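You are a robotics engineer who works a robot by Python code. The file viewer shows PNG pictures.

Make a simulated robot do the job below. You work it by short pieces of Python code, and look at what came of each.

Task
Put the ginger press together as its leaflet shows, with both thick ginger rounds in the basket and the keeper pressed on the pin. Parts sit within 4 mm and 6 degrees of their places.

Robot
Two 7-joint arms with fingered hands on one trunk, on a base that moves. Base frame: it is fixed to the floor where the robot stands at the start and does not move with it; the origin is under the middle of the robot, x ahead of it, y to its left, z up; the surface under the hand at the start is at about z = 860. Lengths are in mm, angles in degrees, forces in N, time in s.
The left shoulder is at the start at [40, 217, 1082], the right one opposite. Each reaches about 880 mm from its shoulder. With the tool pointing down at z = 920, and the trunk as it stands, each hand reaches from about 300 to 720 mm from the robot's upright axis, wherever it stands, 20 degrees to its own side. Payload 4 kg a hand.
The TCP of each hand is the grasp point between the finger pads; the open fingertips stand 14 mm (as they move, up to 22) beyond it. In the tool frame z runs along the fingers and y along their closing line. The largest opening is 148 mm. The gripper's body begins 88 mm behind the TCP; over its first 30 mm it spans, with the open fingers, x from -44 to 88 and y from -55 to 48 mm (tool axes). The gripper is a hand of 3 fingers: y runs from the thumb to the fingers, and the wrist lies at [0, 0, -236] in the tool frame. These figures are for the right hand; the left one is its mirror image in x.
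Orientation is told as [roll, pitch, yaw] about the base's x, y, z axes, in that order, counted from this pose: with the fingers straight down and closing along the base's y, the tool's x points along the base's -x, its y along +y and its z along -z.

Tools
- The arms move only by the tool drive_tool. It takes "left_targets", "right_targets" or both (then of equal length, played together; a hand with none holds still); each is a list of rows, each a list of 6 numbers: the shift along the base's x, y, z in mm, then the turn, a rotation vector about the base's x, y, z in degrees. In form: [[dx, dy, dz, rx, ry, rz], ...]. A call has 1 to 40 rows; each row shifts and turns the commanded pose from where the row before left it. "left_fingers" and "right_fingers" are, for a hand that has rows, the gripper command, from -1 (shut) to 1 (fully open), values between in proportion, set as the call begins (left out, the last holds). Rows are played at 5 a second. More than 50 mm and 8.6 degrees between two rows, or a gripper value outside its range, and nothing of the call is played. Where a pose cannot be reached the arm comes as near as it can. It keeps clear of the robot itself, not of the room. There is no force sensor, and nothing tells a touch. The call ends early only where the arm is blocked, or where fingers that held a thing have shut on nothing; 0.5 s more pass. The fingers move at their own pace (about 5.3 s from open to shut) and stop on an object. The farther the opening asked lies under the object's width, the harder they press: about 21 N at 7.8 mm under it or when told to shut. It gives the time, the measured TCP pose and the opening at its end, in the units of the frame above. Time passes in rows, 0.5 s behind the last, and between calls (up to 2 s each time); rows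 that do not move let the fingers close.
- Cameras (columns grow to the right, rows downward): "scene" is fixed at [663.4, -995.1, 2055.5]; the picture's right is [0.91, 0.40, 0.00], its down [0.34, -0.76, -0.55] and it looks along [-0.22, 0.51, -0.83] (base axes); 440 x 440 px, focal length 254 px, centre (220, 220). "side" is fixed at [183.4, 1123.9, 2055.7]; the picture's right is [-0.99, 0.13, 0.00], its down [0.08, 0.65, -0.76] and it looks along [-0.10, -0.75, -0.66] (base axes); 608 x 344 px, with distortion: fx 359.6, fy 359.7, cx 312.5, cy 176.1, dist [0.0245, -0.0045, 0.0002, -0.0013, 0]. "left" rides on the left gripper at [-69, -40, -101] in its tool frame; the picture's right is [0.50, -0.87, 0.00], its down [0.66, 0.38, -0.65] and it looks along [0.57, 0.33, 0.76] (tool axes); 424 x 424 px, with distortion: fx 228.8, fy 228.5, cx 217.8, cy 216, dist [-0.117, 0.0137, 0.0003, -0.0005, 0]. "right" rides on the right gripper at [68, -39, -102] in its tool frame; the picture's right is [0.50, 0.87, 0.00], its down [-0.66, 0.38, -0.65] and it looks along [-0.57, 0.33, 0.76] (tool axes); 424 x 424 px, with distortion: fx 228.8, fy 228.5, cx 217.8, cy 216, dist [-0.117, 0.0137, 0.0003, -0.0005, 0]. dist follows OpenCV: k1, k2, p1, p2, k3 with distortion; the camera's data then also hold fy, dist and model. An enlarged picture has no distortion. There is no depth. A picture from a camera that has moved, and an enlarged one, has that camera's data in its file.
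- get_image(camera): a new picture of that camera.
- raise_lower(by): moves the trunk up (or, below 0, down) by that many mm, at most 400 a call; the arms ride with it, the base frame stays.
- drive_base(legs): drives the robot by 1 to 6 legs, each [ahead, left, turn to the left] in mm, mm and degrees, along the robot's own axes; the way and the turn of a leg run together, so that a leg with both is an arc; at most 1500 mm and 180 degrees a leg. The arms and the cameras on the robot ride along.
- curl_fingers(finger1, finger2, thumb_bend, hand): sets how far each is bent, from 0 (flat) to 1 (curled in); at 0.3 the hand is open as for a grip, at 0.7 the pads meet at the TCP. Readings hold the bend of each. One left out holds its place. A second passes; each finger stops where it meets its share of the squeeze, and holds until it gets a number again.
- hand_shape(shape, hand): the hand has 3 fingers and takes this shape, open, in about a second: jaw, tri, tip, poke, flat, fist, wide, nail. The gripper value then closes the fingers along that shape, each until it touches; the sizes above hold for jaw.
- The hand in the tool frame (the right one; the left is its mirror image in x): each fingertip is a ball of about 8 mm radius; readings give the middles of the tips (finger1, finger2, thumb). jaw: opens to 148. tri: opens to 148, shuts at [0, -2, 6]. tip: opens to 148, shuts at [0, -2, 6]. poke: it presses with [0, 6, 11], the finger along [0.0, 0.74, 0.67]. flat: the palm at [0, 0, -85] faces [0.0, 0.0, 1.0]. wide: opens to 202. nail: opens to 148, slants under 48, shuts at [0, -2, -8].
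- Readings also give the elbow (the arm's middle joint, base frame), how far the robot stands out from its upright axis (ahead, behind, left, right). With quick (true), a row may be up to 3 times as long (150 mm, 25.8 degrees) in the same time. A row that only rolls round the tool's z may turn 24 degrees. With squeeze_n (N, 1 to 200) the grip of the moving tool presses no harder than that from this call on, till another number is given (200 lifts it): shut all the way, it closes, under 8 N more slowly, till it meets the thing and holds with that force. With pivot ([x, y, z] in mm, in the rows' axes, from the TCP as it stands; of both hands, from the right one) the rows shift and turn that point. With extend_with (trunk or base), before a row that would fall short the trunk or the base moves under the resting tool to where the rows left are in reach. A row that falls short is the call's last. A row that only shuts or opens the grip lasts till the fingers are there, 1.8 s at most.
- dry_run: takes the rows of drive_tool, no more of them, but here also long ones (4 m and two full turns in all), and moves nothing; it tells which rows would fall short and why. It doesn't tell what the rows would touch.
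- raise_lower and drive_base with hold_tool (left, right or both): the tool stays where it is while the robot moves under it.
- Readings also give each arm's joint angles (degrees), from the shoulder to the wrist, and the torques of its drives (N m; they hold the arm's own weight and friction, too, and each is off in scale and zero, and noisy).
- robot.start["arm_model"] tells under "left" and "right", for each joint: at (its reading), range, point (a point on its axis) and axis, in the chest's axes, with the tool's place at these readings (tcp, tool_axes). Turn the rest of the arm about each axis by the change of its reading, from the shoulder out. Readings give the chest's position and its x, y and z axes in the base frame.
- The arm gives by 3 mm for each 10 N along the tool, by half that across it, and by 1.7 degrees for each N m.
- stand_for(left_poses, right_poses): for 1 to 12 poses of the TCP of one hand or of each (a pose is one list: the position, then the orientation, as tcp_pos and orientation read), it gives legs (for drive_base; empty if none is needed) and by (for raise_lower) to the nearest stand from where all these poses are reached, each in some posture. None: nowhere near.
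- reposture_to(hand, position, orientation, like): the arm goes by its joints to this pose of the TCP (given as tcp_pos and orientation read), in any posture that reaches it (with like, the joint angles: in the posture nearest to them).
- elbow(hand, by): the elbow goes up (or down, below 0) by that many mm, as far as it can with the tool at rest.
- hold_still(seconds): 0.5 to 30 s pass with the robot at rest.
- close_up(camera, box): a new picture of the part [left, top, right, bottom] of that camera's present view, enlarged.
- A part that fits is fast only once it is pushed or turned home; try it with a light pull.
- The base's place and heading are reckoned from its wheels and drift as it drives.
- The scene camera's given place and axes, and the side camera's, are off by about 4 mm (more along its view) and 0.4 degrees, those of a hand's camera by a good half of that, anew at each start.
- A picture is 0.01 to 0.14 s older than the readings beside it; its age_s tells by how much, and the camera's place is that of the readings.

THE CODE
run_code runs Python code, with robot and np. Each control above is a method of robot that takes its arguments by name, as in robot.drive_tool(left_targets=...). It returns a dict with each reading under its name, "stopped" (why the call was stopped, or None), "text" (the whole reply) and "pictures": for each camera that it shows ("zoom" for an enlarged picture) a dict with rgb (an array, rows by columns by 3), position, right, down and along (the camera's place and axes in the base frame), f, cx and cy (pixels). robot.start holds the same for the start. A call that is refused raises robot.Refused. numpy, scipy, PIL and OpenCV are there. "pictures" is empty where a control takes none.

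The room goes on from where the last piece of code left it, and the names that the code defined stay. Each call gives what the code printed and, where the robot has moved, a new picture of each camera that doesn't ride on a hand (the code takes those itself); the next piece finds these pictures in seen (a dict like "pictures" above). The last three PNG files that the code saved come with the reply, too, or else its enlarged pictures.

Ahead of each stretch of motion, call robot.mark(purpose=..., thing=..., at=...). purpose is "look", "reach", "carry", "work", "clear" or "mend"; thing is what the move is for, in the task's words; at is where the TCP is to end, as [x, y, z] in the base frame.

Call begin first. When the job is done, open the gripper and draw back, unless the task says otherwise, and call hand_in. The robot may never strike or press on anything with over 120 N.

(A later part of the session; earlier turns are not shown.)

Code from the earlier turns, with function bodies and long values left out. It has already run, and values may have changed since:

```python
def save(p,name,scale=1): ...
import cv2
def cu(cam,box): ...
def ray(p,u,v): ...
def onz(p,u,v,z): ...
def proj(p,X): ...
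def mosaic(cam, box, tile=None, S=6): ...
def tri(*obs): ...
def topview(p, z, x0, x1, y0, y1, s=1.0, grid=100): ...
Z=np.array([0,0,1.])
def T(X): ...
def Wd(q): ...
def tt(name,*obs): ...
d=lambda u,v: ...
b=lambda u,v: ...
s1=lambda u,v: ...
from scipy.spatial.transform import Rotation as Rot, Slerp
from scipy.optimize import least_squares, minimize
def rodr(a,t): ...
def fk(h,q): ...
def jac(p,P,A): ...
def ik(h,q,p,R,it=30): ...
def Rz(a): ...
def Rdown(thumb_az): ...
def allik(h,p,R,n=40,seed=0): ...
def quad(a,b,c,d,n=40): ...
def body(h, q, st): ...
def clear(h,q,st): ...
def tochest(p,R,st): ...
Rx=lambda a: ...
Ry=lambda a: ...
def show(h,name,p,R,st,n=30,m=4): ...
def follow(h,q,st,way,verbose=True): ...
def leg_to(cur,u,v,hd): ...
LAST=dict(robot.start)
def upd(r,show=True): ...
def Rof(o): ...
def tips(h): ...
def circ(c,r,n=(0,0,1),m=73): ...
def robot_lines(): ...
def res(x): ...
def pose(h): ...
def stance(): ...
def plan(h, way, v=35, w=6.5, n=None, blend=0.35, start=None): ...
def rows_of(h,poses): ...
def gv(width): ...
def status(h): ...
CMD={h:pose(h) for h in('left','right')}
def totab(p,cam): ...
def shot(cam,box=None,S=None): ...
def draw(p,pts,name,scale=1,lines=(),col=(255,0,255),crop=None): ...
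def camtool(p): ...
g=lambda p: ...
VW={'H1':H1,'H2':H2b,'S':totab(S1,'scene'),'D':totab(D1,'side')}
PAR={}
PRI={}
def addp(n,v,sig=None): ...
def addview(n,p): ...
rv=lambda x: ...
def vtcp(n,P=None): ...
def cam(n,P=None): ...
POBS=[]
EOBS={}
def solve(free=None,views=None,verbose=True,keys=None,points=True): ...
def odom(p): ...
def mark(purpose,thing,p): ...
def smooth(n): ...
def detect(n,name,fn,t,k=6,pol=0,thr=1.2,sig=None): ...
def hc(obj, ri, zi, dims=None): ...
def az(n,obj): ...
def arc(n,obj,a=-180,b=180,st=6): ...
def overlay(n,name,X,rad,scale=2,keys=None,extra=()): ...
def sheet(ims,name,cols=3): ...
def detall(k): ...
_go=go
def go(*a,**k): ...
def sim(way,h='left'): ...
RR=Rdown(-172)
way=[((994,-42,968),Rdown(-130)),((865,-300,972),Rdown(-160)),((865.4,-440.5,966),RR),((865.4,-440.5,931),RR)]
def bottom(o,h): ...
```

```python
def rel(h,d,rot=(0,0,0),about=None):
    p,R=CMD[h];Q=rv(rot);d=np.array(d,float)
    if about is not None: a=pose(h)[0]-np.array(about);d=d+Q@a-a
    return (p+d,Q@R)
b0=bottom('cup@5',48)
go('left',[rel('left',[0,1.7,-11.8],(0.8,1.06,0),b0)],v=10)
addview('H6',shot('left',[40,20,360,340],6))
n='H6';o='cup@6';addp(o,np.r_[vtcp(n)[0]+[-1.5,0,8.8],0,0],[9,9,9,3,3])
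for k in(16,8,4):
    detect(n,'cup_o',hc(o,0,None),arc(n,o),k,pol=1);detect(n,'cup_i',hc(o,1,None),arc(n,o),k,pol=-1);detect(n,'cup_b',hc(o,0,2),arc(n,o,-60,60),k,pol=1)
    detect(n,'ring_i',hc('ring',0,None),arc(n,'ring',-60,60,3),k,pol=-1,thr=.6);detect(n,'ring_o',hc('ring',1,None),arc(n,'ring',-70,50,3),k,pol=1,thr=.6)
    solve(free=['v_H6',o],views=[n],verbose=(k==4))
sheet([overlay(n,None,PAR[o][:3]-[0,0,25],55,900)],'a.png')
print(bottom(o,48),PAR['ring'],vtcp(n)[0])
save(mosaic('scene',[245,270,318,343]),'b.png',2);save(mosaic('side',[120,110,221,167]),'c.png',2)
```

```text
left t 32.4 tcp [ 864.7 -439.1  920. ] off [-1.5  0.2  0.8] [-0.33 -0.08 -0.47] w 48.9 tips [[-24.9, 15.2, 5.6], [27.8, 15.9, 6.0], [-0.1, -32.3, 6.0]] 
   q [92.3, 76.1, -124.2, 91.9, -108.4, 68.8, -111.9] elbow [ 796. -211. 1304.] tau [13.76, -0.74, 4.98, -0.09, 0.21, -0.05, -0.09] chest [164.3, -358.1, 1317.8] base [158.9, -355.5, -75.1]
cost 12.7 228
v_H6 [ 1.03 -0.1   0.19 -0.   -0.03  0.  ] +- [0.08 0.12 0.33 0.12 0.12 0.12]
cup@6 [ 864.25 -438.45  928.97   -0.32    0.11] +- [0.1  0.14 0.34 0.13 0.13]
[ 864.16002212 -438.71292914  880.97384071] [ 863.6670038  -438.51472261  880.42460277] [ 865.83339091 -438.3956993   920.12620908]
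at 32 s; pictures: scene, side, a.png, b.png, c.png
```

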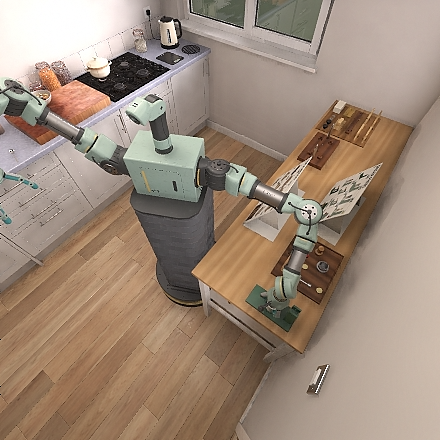

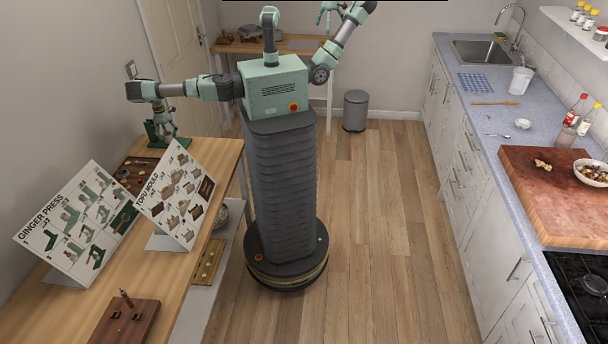

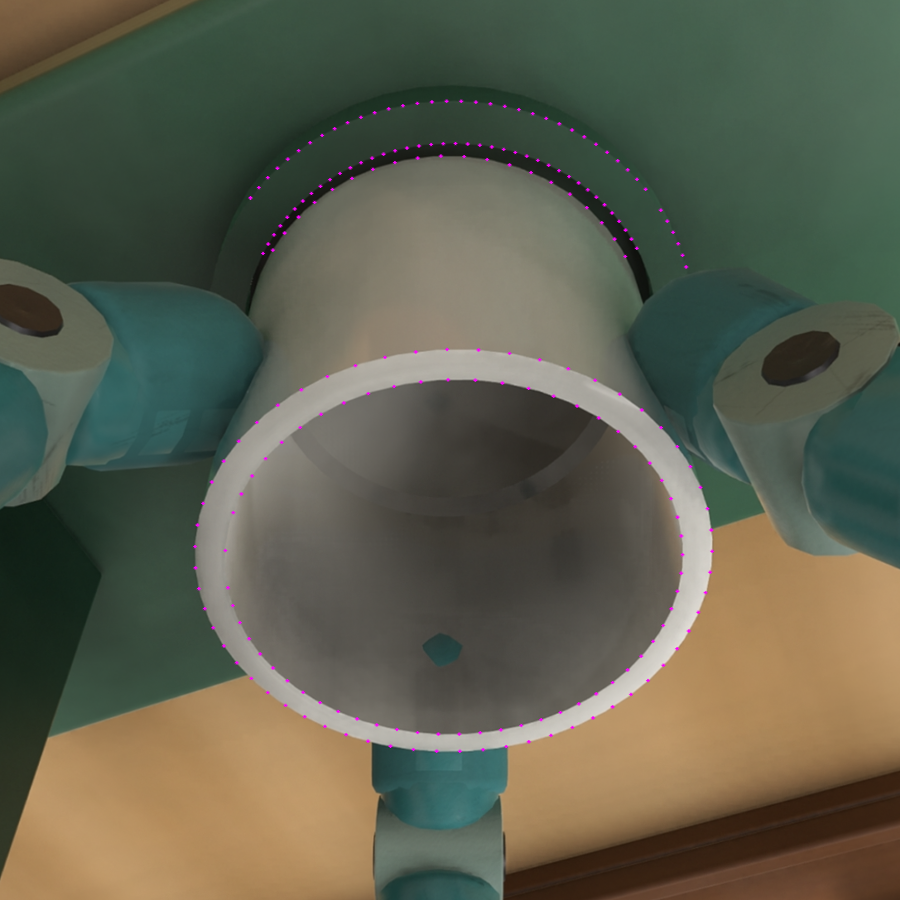

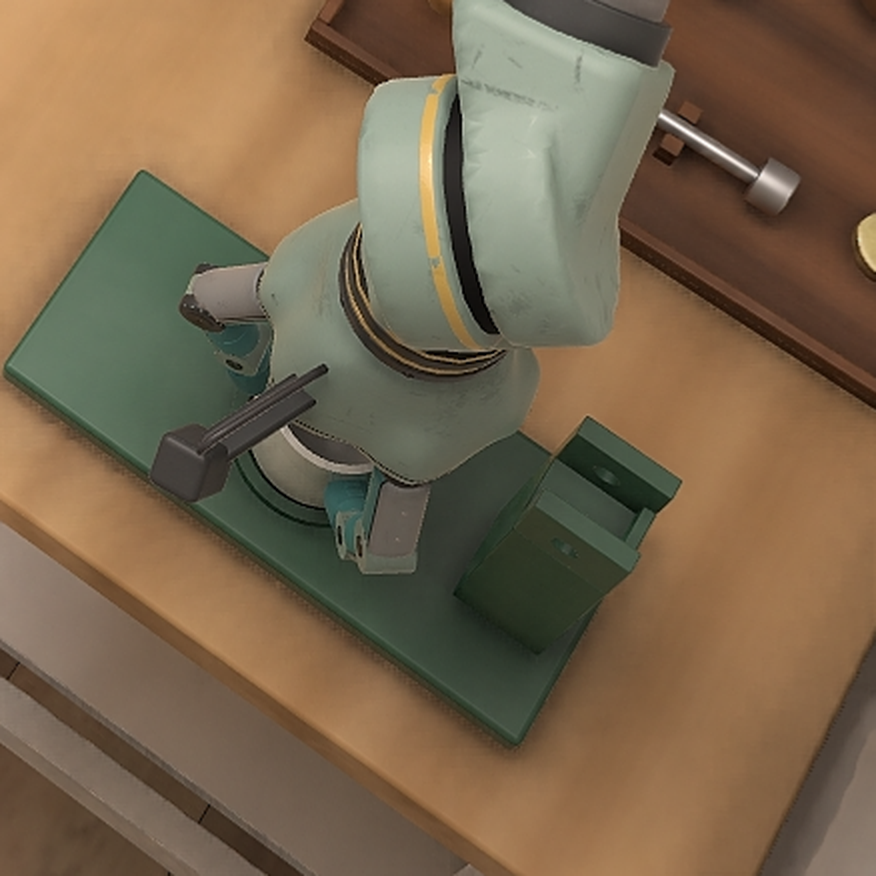

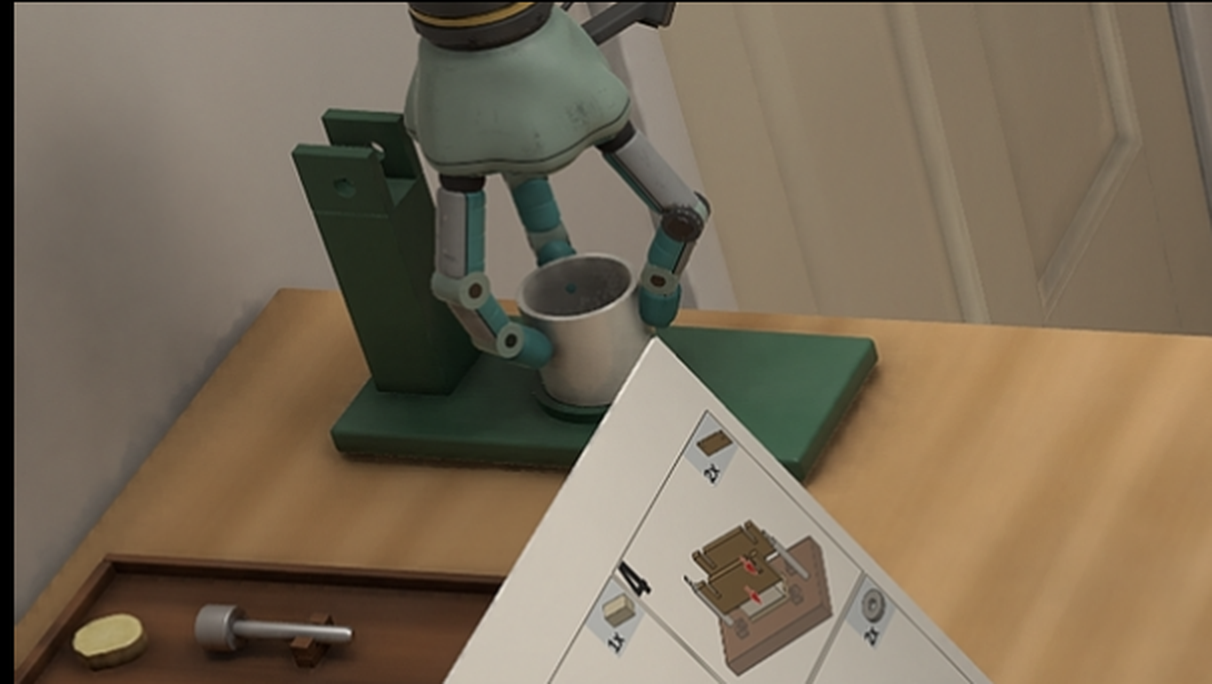

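```python
go('left',[rel('left',[-0.4,0.1,-7.0])],v=6)
addview('H7',shot('left',[40,20,360,340],6))
n='H7';o='cup@7';addp(o,np.r_[vtcp(n)[0]+[-1.5,0,8.8],0,0],[9,9,9,3,3])
for k in(16,8,4):
    detect(n,'cup_o',hc(o,0,None),arc(n,o),k,pol=1);detect(n,'cup_i',hc(o,1,None),arc(n,o),k,pol=-1)
    detect(n,'ring_o',hc('ring',1,None),arc(n,'ring',-70,50,3),k,pol=1,thr=.6)
    solve(free=['v_H7',o],views=[n],verbose=(k==4))
sheet([overlay(n,None,PAR[o][:3]-[0,0,25],55,700)],'a.png')
print(bottom(o,48),PAR['ring'],vtcp(n)[0])
sim([((864,-438.5,960),RR),((900,-330,965),Rdown(-160)),((970.5,-128.7,950),Rdown(-145)),((970.5,-128.7,908),Rdown(-145)),((970.5,-128.7,980),Rdown(-145)),((864,-438.5,980),RR),((1010,-238,930),Rdown(-160)),((1010,-238,882),Rdown(-160))]);
```

```text
left t 33.5 tcp [ 864.2 -438.6  916.8] off [-1.6  0.6  4.6] [-0.23 -0.07 -0.47] w 48.7 tips [[-24.9, 15.2, 5.6], [27.8, 15.9, 6.0], [-0.1, -32.3, 6.0]] 
   q [91.4, 75.6, -124.1, 91.3, -108.1, 67.9, -111.5] elbow [ 797. -214. 1304.] tau [11.49, -0.55, 3.43, 0.11, 0.25, -0.11, -0.07] chest [165.0, -358.0, 1318.3] base [158.9, -355.5, -75.1]
cost 12.3 165
v_H7 [ 1.16 -0.15 -0.2   0.01 -0.04 -0.  ] +- [0.09 0.13 0.41 0.12 0.12 0.12]
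cup@7 [ 863.99 -439.51  924.97   -0.01    0.02] +- [0.11 0.16 0.42 0.19 0.18]
[ 863.9750137  -439.52373754  876.97115373] [ 863.6670038  -438.51472261  880.42460277] [ 865.61326267 -439.35117512  915.89170393]
0          [  98   78 -124   96 -112   76 -112] elbow [ 797. -195. 1316.] 140 table tofu 152 err 0.0
1          [ 101   93 -123   95 -116   81 -117] elbow [ 769. -105. 1303.] 114 wall tofu 126 err 0.0
2          [ 102  106 -123   69 -108   81 -141] elbow [ 726.  -37. 1286.] 43 wall tofu 107 err 0.0
3          [ 109  104 -139   65 -100   71 -140] elbow [ 736.  -53. 1275.] 43 wall tofu 101 err 0.0
4          [  97  108 -114   71 -112   87 -142] elbow [ 721.  -30. 1295.] 43 wall tofu 114 err 0.0
5          [  97   80 -118   97 -115   82 -114] elbow [ 796. -187. 1315.] 51 wall tofu 149 err 0.0
6          [  87   86 -124   58  -87   69 -150] elbow [ 784. -143. 1299.] 4 wall tofu 128 err 0.0
7          [  75   80 -127   51  -69   59 -154] elbow [ 791. -175. 1279.] 4 wall tofu 122 err 0.0
at 33 s; pictures: scene, side, a.png
```

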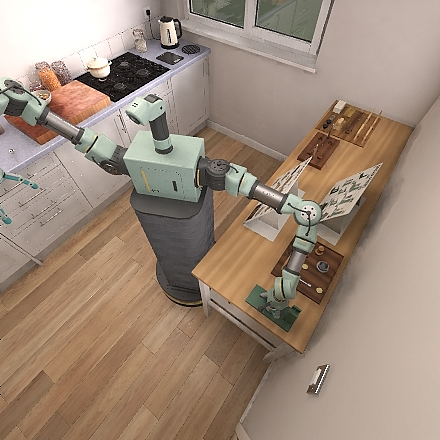

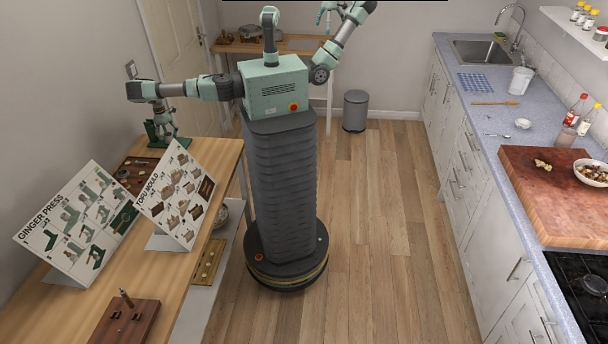

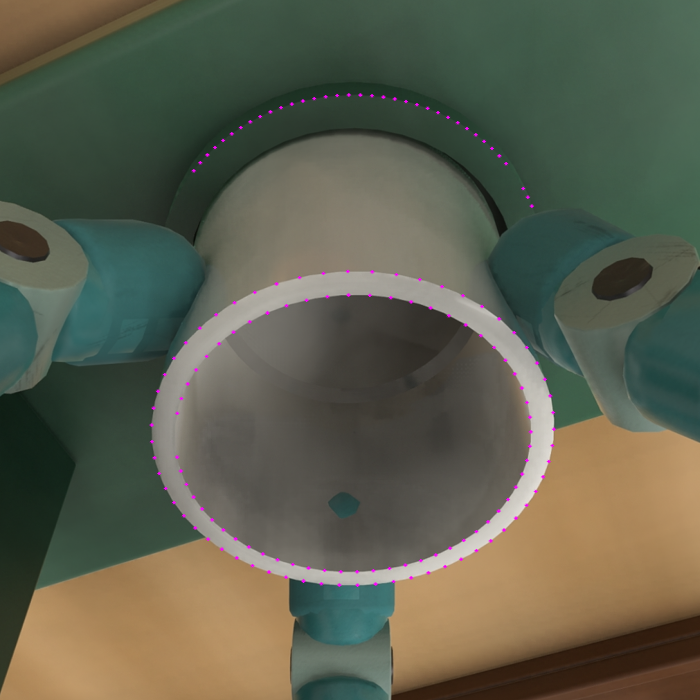

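```python
mark('clear','cup',(864,-439,960))
go('left',[rel('left',[0,0,2.5])],width=68,n=2,hold=2)
addview('H8',shot('left',[40,20,360,340],6))
mark('reach','basket',(970.7,-128.7,908))
RB=Rdown(-150)
go('left',[((865,-439,962),RR),((885,-330,962),Rdown(-165)),((970.7,-129.5,952),RB),((970.7,-129.5,932),RB)],width=64)
addview('H9',shot('left',[40,0,400,340],6))
sheet([cv2.resize(VW[n]['rgb'],None,fx=.4,fy=.4,interpolation=cv2.INTER_AREA) for n in('H8','H9')],'a.png')
```

```text
left t 34.6 tcp [ 864.1 -438.7  916. ] off [-1.6  0.5  1.3] [-0.23 -0.07 -0.47] w 67.6 tips [[-34.9, 21.0, 5.4], [36.3, 20.6, 6.6], [0.5, -42.7, 5.8]] 
   q [91.5, 75.8, -124.1, 91.6, -108.3, 68.0, -111.4] elbow [ 796. -211. 1303.] tau [14.1, -0.53, 4.66, 0.35, 0.13, 0.16, 0.05] chest [165.3, -358.1, 1318.2] base [158.9, -355.5, -75.1]
left t 38.0 tcp [ 970.9 -128.9  934.8] off [0.2 0.6 2.8] [-0.24  0.21 -0.28] w 62.8 tips [[-34.2, 19.2, 5.7], [34.6, 20.0, 6.0], [0.1, -40.4, 6.4]] 
   q [104.3, 105.9, -127.6, 67.2, -106.1, 78.7, -147.0] elbow [ 728.  -45. 1279.] tau [0.75, -2.86, 4.15, 0.12, 0.15, -0.07, 0.0] chest [164.9, -357.8, 1315.7] base [158.9, -355.5, -75.1]
at 38 s; pictures: scene, side, a.png
```

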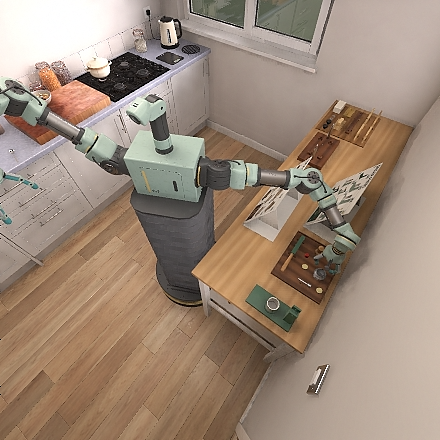

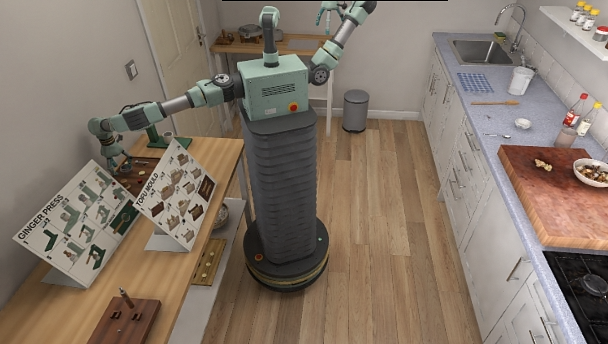

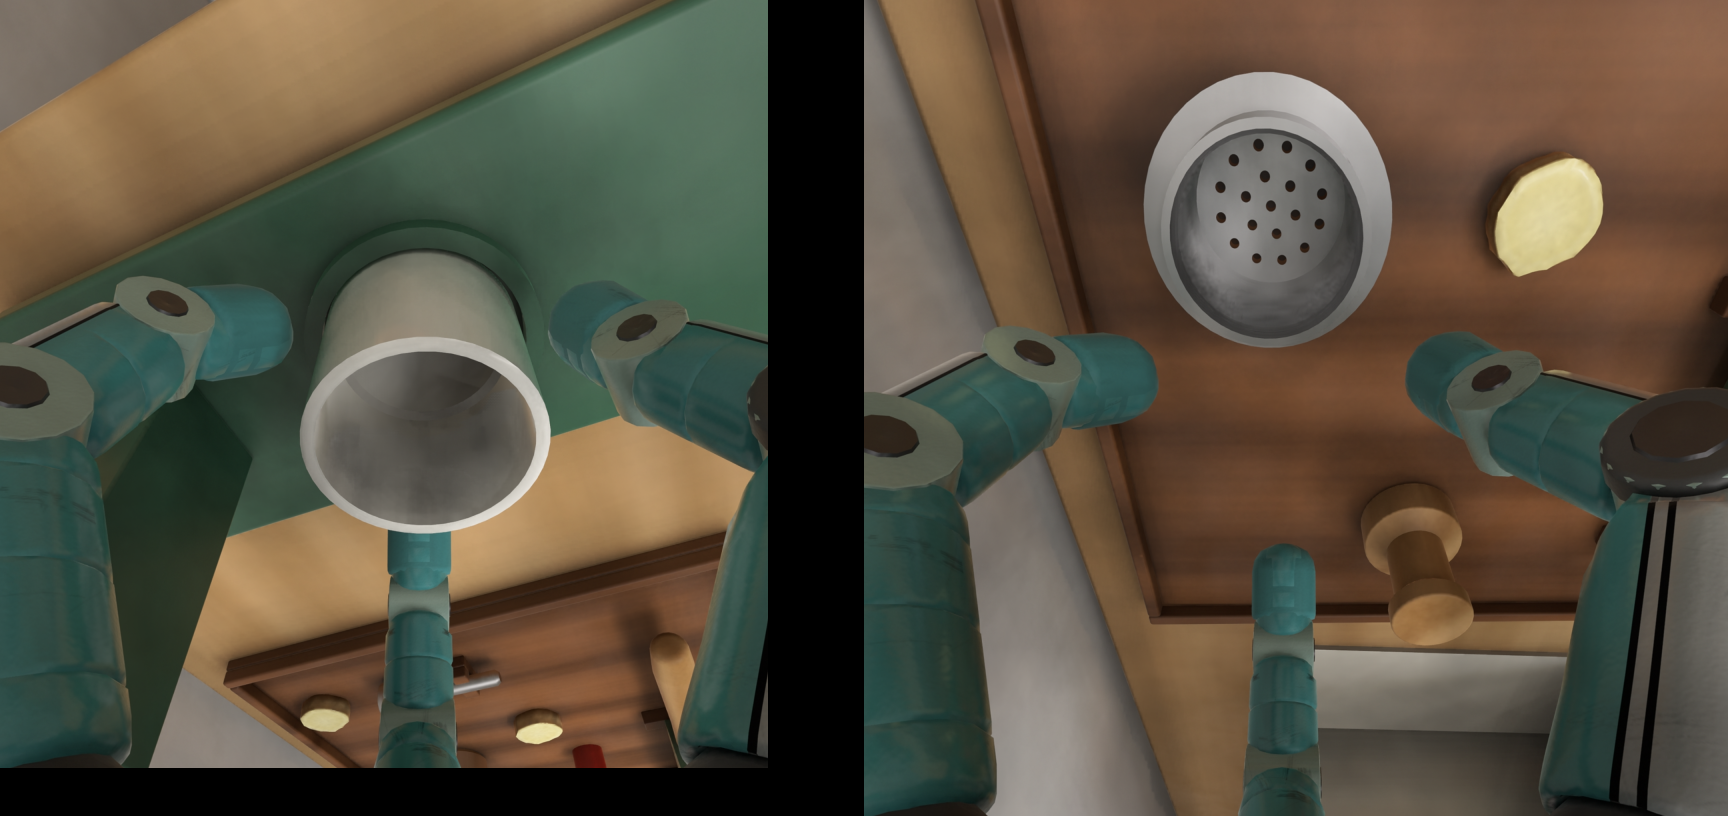

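```python
CON=[]
def solve(free=None,views=None,verbose=True,keys=None,points=True):
    allf=free is None
    free=[k for k in PAR if free is None or k in free];ix=np.cumsum([0]+[len(PAR[k]) for k in free])
    po=[o for o in POBS if points and (views is None or o[0] in views)]
    eo=[(k,o) for k,o in EOBS.items() if (views is None or k[0] in views) and (keys is None or any(k[1].startswith(s) for s in keys))]
    class Rec(dict):
        def __getitem__(s,k): s.used.add(k);return dict.__getitem__(s,k)
    blocks=[(lambda P,C,k=k:(P[k]-PRI[k][0])/PRI[k][1],None) for k in free if k in PRI]+[(lambda P,C,c=c:np.atleast_1d(c(P)),None) for c in CON]
    blocks+=[(lambda P,C,fn=fn,uv=uv,s=s:(proj(C,fn(P))-uv)/s,n) for n,fn,uv,s in po]
    def eb(P,C,o):
        fn,t,uv,nr,s=o;e=((proj(C,fn(P,t))-uv)*nr).sum(1);return np.sign(e)*np.sqrt(np.log1p(e*e))/s
    blocks+=[(lambda P,C,o=o:eb(P,C,o),k[0]) for k,o in eo]
    Bs=[];cdep={}
    for fn,n in blocks:
        R_=Rec(PAR);R_.used=set();C=cam(n,R_) if n else None;cdep[n]=set(R_.used);m=len(fn(R_,C))
        if R_.used&set(free):Bs.append((fn,n,R_.used,m))
    off=np.cumsum([0]+[b[3] for b in Bs]);vs={b[1] for b in Bs}-{None};x0=np.concatenate([PAR[k] for k in free])
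    def un(x):
        P=dict(PAR);P.update({k:(x0+x)[ix[i]:ix[i+1]] for i,k in enumerate(free)});return P
    def f(x):
        P=un(x);C={n:cam(n,P) for n in vs};return np.concatenate([b[0](P,C.get(b[1])) for b in Bs]+[x/200])
    def J(x):
        r0=f(x);Jm=np.zeros((len(r0),len(x)));Jm[off[-1]:]=np.eye(len(x))/200;P0=un(x);C0={n:cam(n,P0) for n in vs}
        for i,k in enumerate(free):
            for j in range(ix[i],ix[i+1]):
                P=dict(P0);P[k]=P0[k].copy();P[k][j-ix[i]]+=1e-4;C={n:(cam(n,P) if k in cdep[n] else C0[n]) for n in vs}
                for bi,b in enumerate(Bs):
                    if k in b[2]:Jm[off[bi]:off[bi+1],j]=(b[0](P,C.get(b[1]))-r0[off[bi]:off[bi+1]])/1e-4
        return Jm
    s=least_squares(f,np.zeros(len(x0)),J,method='lm',max_nfev=40,xtol=1e-5,ftol=1e-5);PAR.update(un(s.x));Jm=s.jac
    sd=np.sqrt(np.abs(np.diag(np.linalg.pinv(Jm.T@Jm))))
    if verbose:
        print('cost',round(2*s.cost,1),len(s.fun))
        for i,k in enumerate(free):
            if verbose is True or any(k.startswith(v) for v in verbose): print(k,PAR[k].round(2),'+-',sd[ix[i]:ix[i+1]].round(2))
addview('S2',shot('scene'));addview('D2',shot('side'))
addp('cup@f',[864,-439.5,925]);CON.append(lambda P:(P['cup@f'][2]-P['cup_d'][2]-P['ring'][2]+P['ring_d'][2])/.1)
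POBS.append(('H9',(lambda P:P['p_g1']),np.array([1548-864,217])/.4,4))
for k in(14,7,4):
    for n in('H8','S2'):
        o='cup@f';detect(n,'cup_o',hc(o,0,None),arc(n,o),k,pol=1);detect(n,'cup_i',hc(o,1,None),arc(n,o),k,pol=-1)
    detect('H8','ring_o',hc('ring',1,None),arc('H8','ring',-70,50,3),k,pol=1,thr=.6)
    n='H9';detect(n,'bas_i',hc('bas',1,None),arc(n,'bas'),k,pol=-1);detect(n,'bas_f',hc('bas',2,3),arc(n,'bas',-120,120),k,pol=1)
    detect(n,'plu_t',hc('plu',0,None),arc(n,'plu',100,260),k);detect(n,'plu_b',hc('plu',1,2),arc(n,'plu',-70,70),k,pol=1)
    solve(verbose=(k==4) and ['m','s','v','cup@f','cup_d','bas','plu','ring','kee','p_f','p_g'])
sheet([overlay(n,None,PAR[o][:3]-[0,0,15],55,500) for n,o in[('S2','cup@f'),('H9','bas'),('H9','plu')]],'a.png');print(vtcp('H9')[0])
```

```text
cost 168.7 2821
mount [ 3.39  1.48  0.15 -0.17  0.34  0.07] +- [0.8  0.79 1.77 0.07 0.07 0.09]
scene [-8.39 -2.43  4.62  0.03 -0.29  0.15] +- [3.8  2.8  3.48 0.16 0.19 0.08]
side [-2.03 -1.75 -1.43 -0.13  0.36 -0.14] +- [11.9   9.87  7.34  0.25  0.32  0.24]
v_H1 [-0.53 -0.36 -0.19 -0.05  0.02  0.04] +- [0.4  0.37 0.41 0.07 0.08 0.07]
v_H2 [ 0.35 -0.17 -0.19 -0.02  0.05  0.02] +- [0.37 0.34 0.36 0.07 0.08 0.07]
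p_g1 [ 901.02 -167.16  873.28] +- [0.74 0.84 1.88]
p_g2 [1009.56 -236.58  873.13] +- [0.84 0.99 1.95]
p_fLb [ 969.57 -419.43 1005.76] +- [0.99 1.33 2.14]
p_fLf [ 933.44 -419.64 1006.19] +- [0.89 1.35 2.16]
p_fRf [ 933.23 -456.36 1005.55] +- [0.94 1.31 2.28]
p_fRb [ 969.37 -456.4  1005.32] +- [1.06 1.28 2.24]
v_H3 [-0.12  0.93 -0.72  0.03 -0.07  0.01] +- [0.33 0.31 0.33 0.08 0.08 0.07]
cup_d [27.12 24.04 48.19] +- [0.06 0.05 0.18]
bas [ 970.73 -126.42  906.57] +- [0.74 0.8  1.82]
bas_d [22.89 21.   29.12 13.05 40.14] +- [0.05 0.04 0.05 0.09 0.13]
plu [922.27 -51.32 917.15] +- [0.73 0.92 1.84]
plu_d [13.93 19.11 54.02 38.  ] +- [0.13 0.19 0.28 5.  ]
kee [ 881.97 -104.93  880.91] +- [0.69 0.88 1.86]
kee_d [ 9.81 16.62  1.  ] +- [0.12 0.32 0.05]
ring [ 864.16 -437.65  881.63] +- [0.76 0.78 1.84]
ring_d [28.15 33.    5.86] +- [0.07 0.08 0.21]
v_H4 [-0.43 -0.18 -0.04  0.   -0.01 -0.03] +- [0.35 0.31 0.46 0.12 0.12 0.12]
v_H5 [-0.49  0.15  0.58  0.15  0.01  0.1 ] +- [0.25 0.25 0.35 0.09 0.11 0.08]
v_H6 [ 0.17 -0.09  0.34 -0.01  0.   -0.  ] +- [0.25 0.26 0.38 0.12 0.12 0.12]
v_H7 [ 0.31 -0.11 -0.13  0.   -0.01 -0.  ] +- [0.25 0.26 0.42 0.12 0.12 0.12]
v_H8 [ 0.37  0.62 -0.15 -0.   -0.05 -0.  ] +- [0.25 0.26 0.4  0.09 0.09 0.12]
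v_H9 [ 0.4  -0.73  0.49 -0.05 -0.03 -0.15] +- [0.3  0.29 0.32 0.1  0.1  0.1 ]
cup@f [ 864.73 -437.59  923.98] +- [0.76 0.78 1.83]
[ 971.31240804 -129.13193969  935.35682875]
at 38 s; pictures: a.png
```

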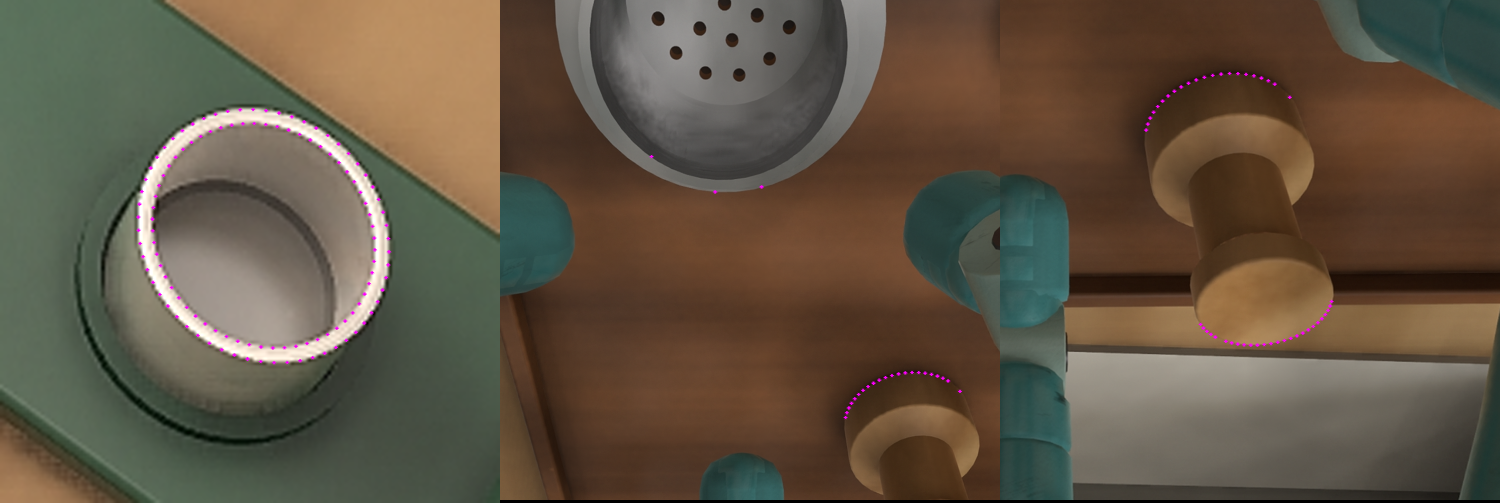

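```python
for k in [k for k in EOBS if k[0]=='H9' and k[1].startswith('bas')]: del EOBS[k]
ex=[hc('bas',0,None)(PAR,np.arange(0,361,5.)),hc('bas',0,4)(PAR,np.arange(0,361,5.))]
sheet([overlay(n,None,PAR['bas'][:3]-[0,30,15],110,560,keys=[],extra=ex) for n in('S','S2','D2','H4','H5','H8')],'a.png')
```

```text
at 38 s; pictures: a.png
```

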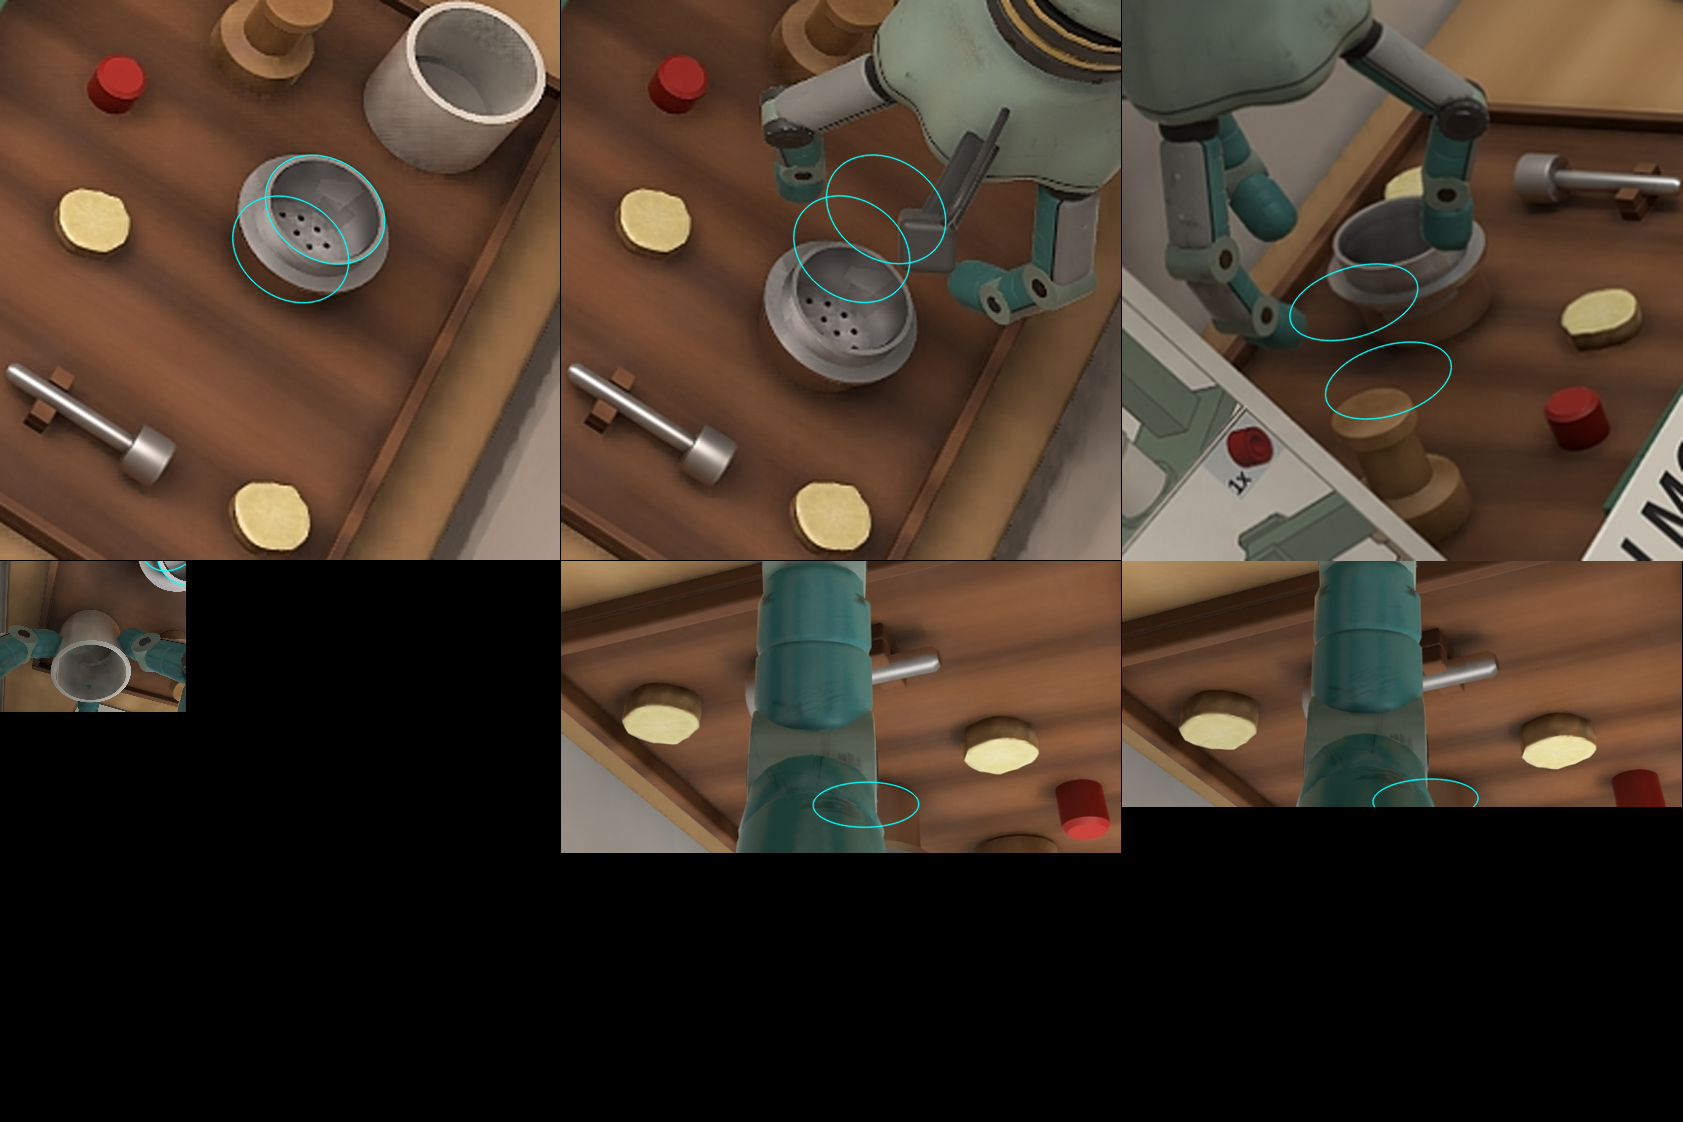

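```python
X=onz(cam('H9'),(1266-864)/.4,240/.4,906.6);print(X)
addp('bas@1',X);CON.append(lambda P:(P['bas@1'][2]-P['bas'][2])/.1)
for k in(24,12,4):
    for n in('H9',):
        o='bas@1';detect(n,'bas_i',hc(o,1,None),arc(n,o),k,pol=-1);detect(n,'bas_f',hc(o,2,3),arc(n,o,-120,120),k,pol=1)
    solve(free=None if k<20 else ['bas@1'],verbose=(k==4) and ['m','v_H9','cup@f','bas','plu','ring','kee','p_f','p_g'])
sheet([overlay(n,None,PAR[o][:3]-[0,0,15],55,500) for n,o in[('H9','bas@1')]],'a.png');print(vtcp('H9')[0])
for n,o in(('H4','cup@4'),('H5','cup@5'),('H6','cup@6')):
    t,R=vtcp(n);print(R.T@(bottom(o,14.5)-t),VW[n]['tips'].mean(0))
```

```text
[ 975.62484754 -171.03226245  906.6       ]
cost 170.6 2922
mount [ 3.81  1.38  0.09 -0.17  0.36  0.04] +- [0.81 0.81 1.77 0.07 0.07 0.09]
p_g1 [ 900.72 -166.42  873.12] +- [0.75 0.86 1.88]
p_g2 [1009.12 -236.28  873.37] +- [0.85 0.99 1.95]
p_fLb [ 969.26 -419.   1005.94] +- [1.01 1.33 2.14]
p_fLf [ 933.14 -419.22 1006.35] +- [0.91 1.35 2.16]
p_fRf [ 932.94 -455.93 1005.71] +- [0.95 1.31 2.28]
p_fRb [ 969.07 -455.96 1005.49] +- [1.08 1.28 2.24]
bas [ 970.25 -126.4   907.04] +- [0.75 0.81 1.82]
bas_d [22.9  21.02 29.12 13.   40.04] +- [0.05 0.04 0.05 0.08 0.13]
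plu [921.89 -50.1  916.77] +- [0.74 0.98 1.85]
plu_d [13.98 19.15 54.14 38.  ] +- [0.14 0.2  0.28 5.  ]
kee [ 881.57 -104.7   881.22] +- [0.7  0.89 1.86]
kee_d [ 9.8  16.63  1.  ] +- [0.12 0.31 0.05]
ring [ 863.93 -437.21  881.72] +- [0.78 0.78 1.84]
ring_d [28.14 33.    5.85] +- [0.07 0.08 0.21]
v_H9 [ 0.69 -0.3   0.17  0.04  0.01 -0.07] +- [0.32 0.37 0.3  0.09 0.09 0.11]
cup@f [ 864.5  -437.17  924.09] +- [0.78 0.78 1.83]
bas@1 [ 975.41 -169.23  907.1 ] +- [0.79 0.85 1.82]
[ 971.59779239 -128.69672936  935.03785319]
[1.73283863 0.33748785 5.84692317] [ 1.  -0.4  5.3]
[1.79308739 0.15329521 5.78534116] [ 0.93333333 -0.4         5.86666667]
[1.79334017 0.15075566 5.78428257] [ 0.93333333 -0.4         5.86666667]
at 38 s; pictures: a.png
```

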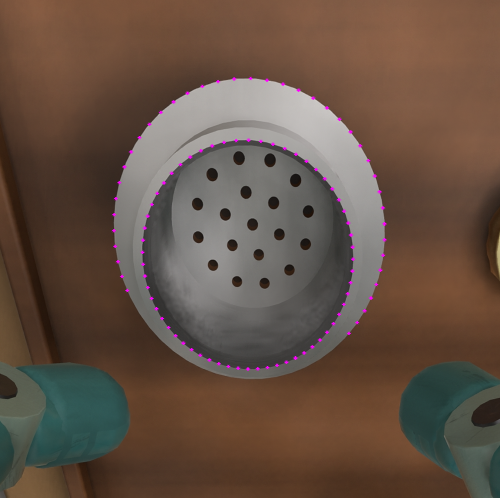

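```python
mark('reach','basket',(975.4,-169.2,908))
go('left',[((975,-169.6,936),RB),((975,-169.6,907),RB)],v=14,blend=.25)
addview('H10',shot('left',[100,60,400,330],6))
n='H10'
for k in(20,8,4):
    o='bas@1';detect(n,'bas_i',hc(o,1,None),arc(n,o),k,pol=-1);detect(n,'bas_f',hc(o,2,3),arc(n,o,-35,35),k,pol=1)
    detect(n,'plu_t',hc('plu',0,None),arc(n,'plu',100,260),k)
    solve(free=['v_'+n],views=[n],verbose=(k==4))
sheet([overlay(n,None,PAR[o][:3]-[0,0,15],60,700)],'a.png');print(vtcp(n)[0])
```

```text
left t 39.8 tcp [ 975.2 -169.3  908.7] off [0.2 0.3 1.7] [-0.24  0.21 -0.28] w 62.8 tips [[-34.2, 19.2, 5.7], [34.6, 20.0, 6.0], [0.1, -40.4, 6.4]] 
   q [98.0, 97.8, -134.4, 66.0, -92.2, 66.4, -140.3] elbow [ 749.  -79. 1293.] tau [2.87, -2.14, 3.28, -0.99, 0.23, 0.01, -0.08] chest [165.0, -358.1, 1316.0] base [158.9, -355.5, -75.1]
cost 16.1 109
v_H10 [ 0.69 -0.19 -0.19 -0.28 -0.15 -0.11] +- [0.03 0.05 0.11 0.06 0.1  0.04]
[ 975.17125293 -169.09505923  908.71064916]
at 40 s; pictures: scene, side, a.png
```

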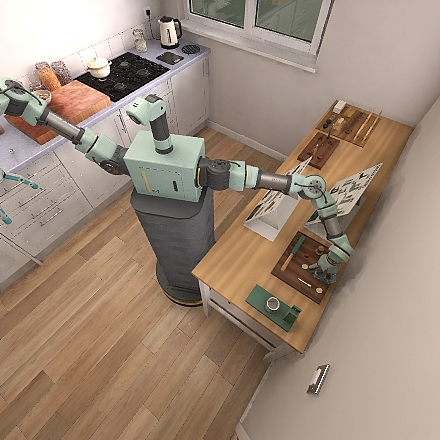

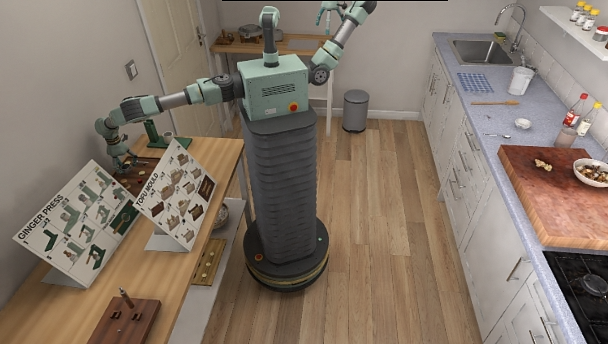

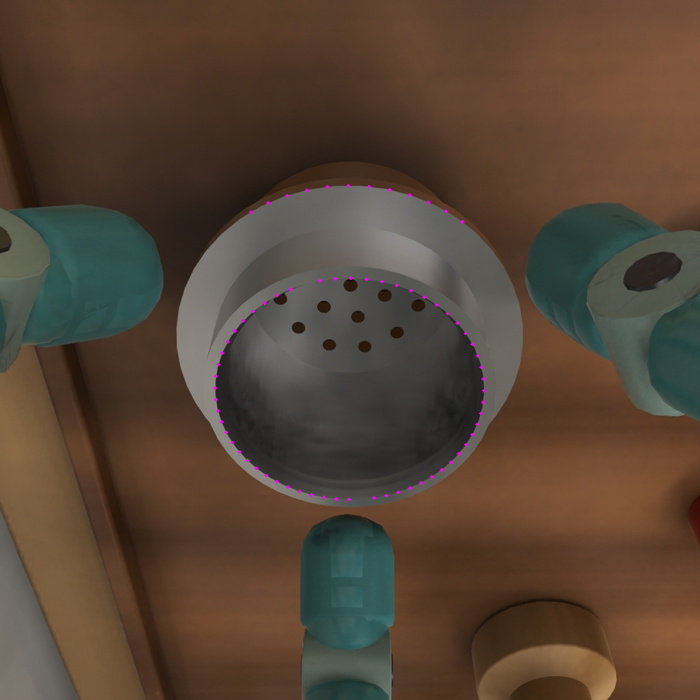

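```python
o_,d_=ray(cam('H4'),412/.6,585/.6);t,R=vtcp('H4');o_=R.T@(o_-t);d_=R.T@d_
ss=np.arange(100,200,.05);X=o_+ss[:,None]*d_;rr=np.hypot(X[:,0]-1.7,X[:,1]-.3);i=np.where((rr[:-1]<24)&(rr[1:]>=24))[0];print('touch point in tool frame',X[i])
if abs(X[i][0,2]-6)<2:
    go('left',width=0,hold=1,squeeze_n=12)
    mark('carry','basket',(864.5,-437.2,941))
    go('left',[((972,-175,985),RB)],v=22)
    addview('H11',shot('left',[60,0,400,330],6));save(VW['H11'],'a.png',.45)
```

```text
touch point in tool frame [[21.52264702 13.82973111  6.24898459]]
left t 41.4 tcp [ 975.3 -169.4  909.1] off [0.3 0.2 2.1] [-0.19  0.12 -0.28] w 39.2 tips [[-24.6, 16.1, 6.1], [25.4, 14.2, 6.4], [0.3, -26.9, 5.8]] 
   q [98.0, 97.8, -134.3, 66.1, -92.4, 66.4, -140.2] elbow [ 749.  -79. 1293.] tau [2.41, -0.99, 3.25, -1.09, 0.17, 0.24, -0.04] chest [164.8, -358.1, 1316.0] base [158.9, -355.5, -75.1]
left t 43.1 tcp [ 972.9 -174.4  986.9] off [0.9 0.6 1.9] [-0.19  0.12 -0.28] w 39.1 tips [[-24.6, 16.1, 6.1], [24.7, 14.4, 6.7], [0.0, -25.5, 4.7]] 
   q [88.1, 103.7, -107.7, 74.0, -108.2, 84.6, -141.4] elbow [ 733.  -52. 1308.] tau [1.19, 0.39, 4.97, -0.33, 0.12, 0.17, -0.04] chest [165.1, -357.8, 1315.2] base [158.9, -355.5, -75.1]
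at 43 s; pictures: scene, side, a.png
```

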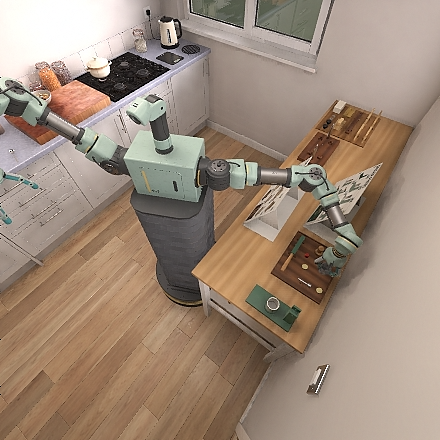

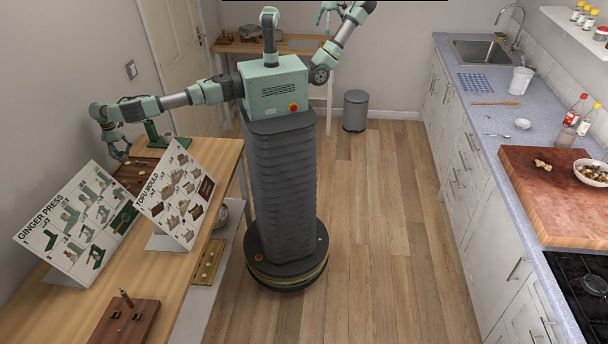

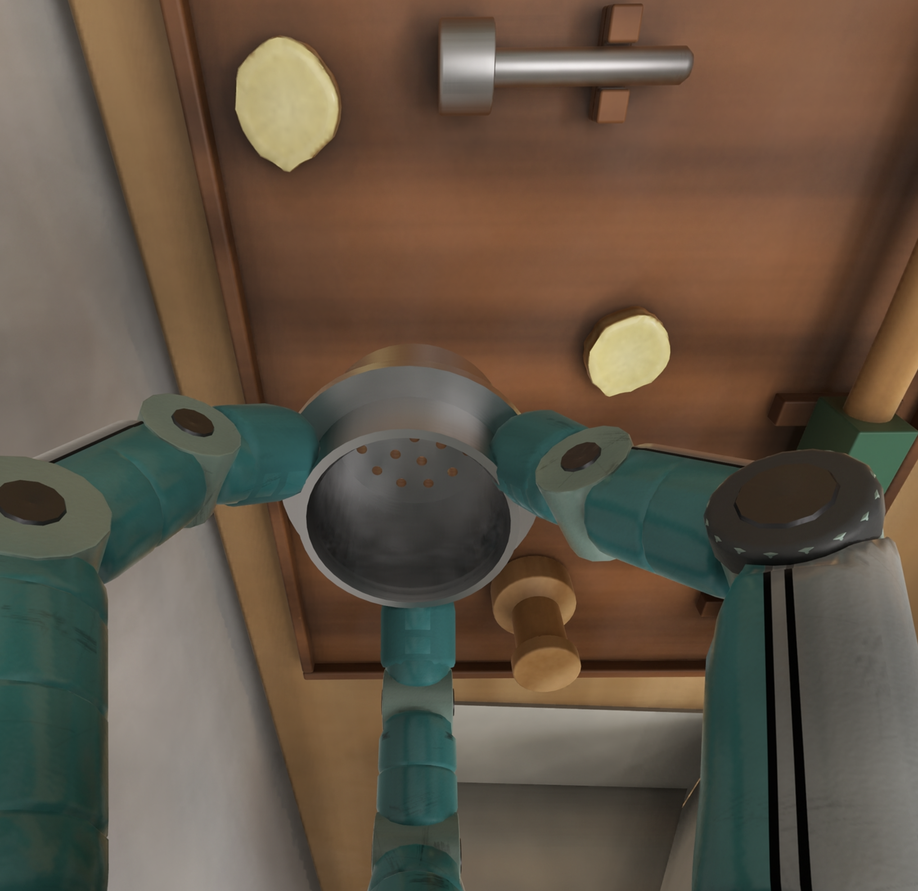

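```python
def fitbas(n,o,guess,extra=None,free=()):
    addp(o,guess,[9,9,9,4,4])
    for k in(20,10,4):
        detect(n,'bas_i',hc(o,1,None),arc(n,o),k,pol=-1);detect(n,'bas_f',hc(o,2,3),arc(n,o,-35,35,3),k,pol=0);detect(n,'bas_o',hc(o,0,None),np.r_[arc(n,o,120,155,3),arc(n,o,205,240,3)],k,pol=0)
        if extra: extra(n,k)
        solve(free=[o]+list(free),views=[n],verbose=(k==4))
n='H11';o='bas@11';fitbas(n,o,np.r_[vtcp(n)[0]+[1.5,1,-1.8],0,0])
t,R=vtcp(n);ims=[overlay(n,None,PAR[o][:3]-[0,0,15],50,700,extra=[hc(o,0,4)(PAR,arc(n,o,-40,40))])]
def inhand(n,o):
    t,R=vtcp(n);return R.T@(PAR[o][:3]-t),R.T@rv([*PAR[o][3:5],0])@Z
def place_pose(ih,top,R):
    a=R@ih[1];R=Rot.from_rotvec(np.cross(a,Z)).as_matrix()@R;return np.array(top,float)-R@ih[0],R
ih=inhand(n,o);print(ih)
p,R=place_pose(ih,PAR['cup@f']+[0,0,40+4],RR);p=p+[.6,0,-1.5];print(p)
if np.abs(PAR[o][3:]).max()<4:
    go('left',[((870,-310,1005),Rdown(-165)),(p+[0,0,28],R),(p,R)],v=30)
    addview('H12',shot('left',[40,20,360,340],6))
    n='H12';o='bas@12';t,R=vtcp(n)
    def cupring(n,k):
        detect(n,'cup_o',hc('cup@f',0,None),arc(n,'cup@f',-70,70,3),k,pol=1);detect(n,'cup_i',hc('cup@f',1,None),arc(n,'cup@f',-60,60,3),k,pol=-1)
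        detect(n,'ring_o',hc('ring',1,None),arc(n,'ring',-70,50,3),k,pol=1,thr=.6)
    fitbas(n,o,np.r_[t+R@ih[0],0,0],cupring,['v_'+n])
    ims.append(overlay(n,None,PAR[o][:3]-[0,0,25],50,700,extra=[hc(o,0,4)(PAR,arc(n,o,-40,40))]));print(bottom(o,40),PAR['cup@f'],inhand(n,o))
sheet(ims,'a.png')
```

```text
cost 2.2 115
bas@11 [ 975.34 -173.    984.63   -1.23    1.3 ] +- [0.03 0.05 0.1  0.18 0.17]
(array([-0.42141922,  2.85417411,  1.53741713]), array([ 0.00596528,  0.02645983, -0.99963208]))
[ 862.17294904 -437.16767029  968.05489783]
left t 46.3 tcp [ 862.1 -436.   968.5] off [-0.1  1.2  0.4] [-0.28  0.28  0.12] w 39.1 tips [[-24.6, 16.1, 6.1], [24.7, 14.4, 6.7], [0.0, -25.5, 4.7]] 
   q [82.5, 81.4, -102.8, 98.9, -119.9, 83.3, -112.8] elbow [ 793. -180. 1303.] tau [12.35, 1.38, 4.47, 0.17, 0.18, 0.02, -0.01] chest [164.6, -357.5, 1318.6] base [158.9, -355.5, -75.1]
cost 12.1 254
v_H12 [-0.13  0.12 -0.49 -0.06 -0.12  0.  ] +- [0.09 0.12 0.32 0.07 0.07 0.12]
bas@12 [ 864.33 -435.69  966.64   -0.33    0.29] +- [0.09 0.13 0.33 0.19 0.19]
[ 864.1253136  -435.92010983  926.64374866] [ 864.49607337 -437.17337247  924.09104433] (array([-0.39415326,  2.93776028,  1.58956719]), array([ 0.0061091 ,  0.02864347, -0.99957102]))
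at 46 s; pictures: scene, side, a.png
```

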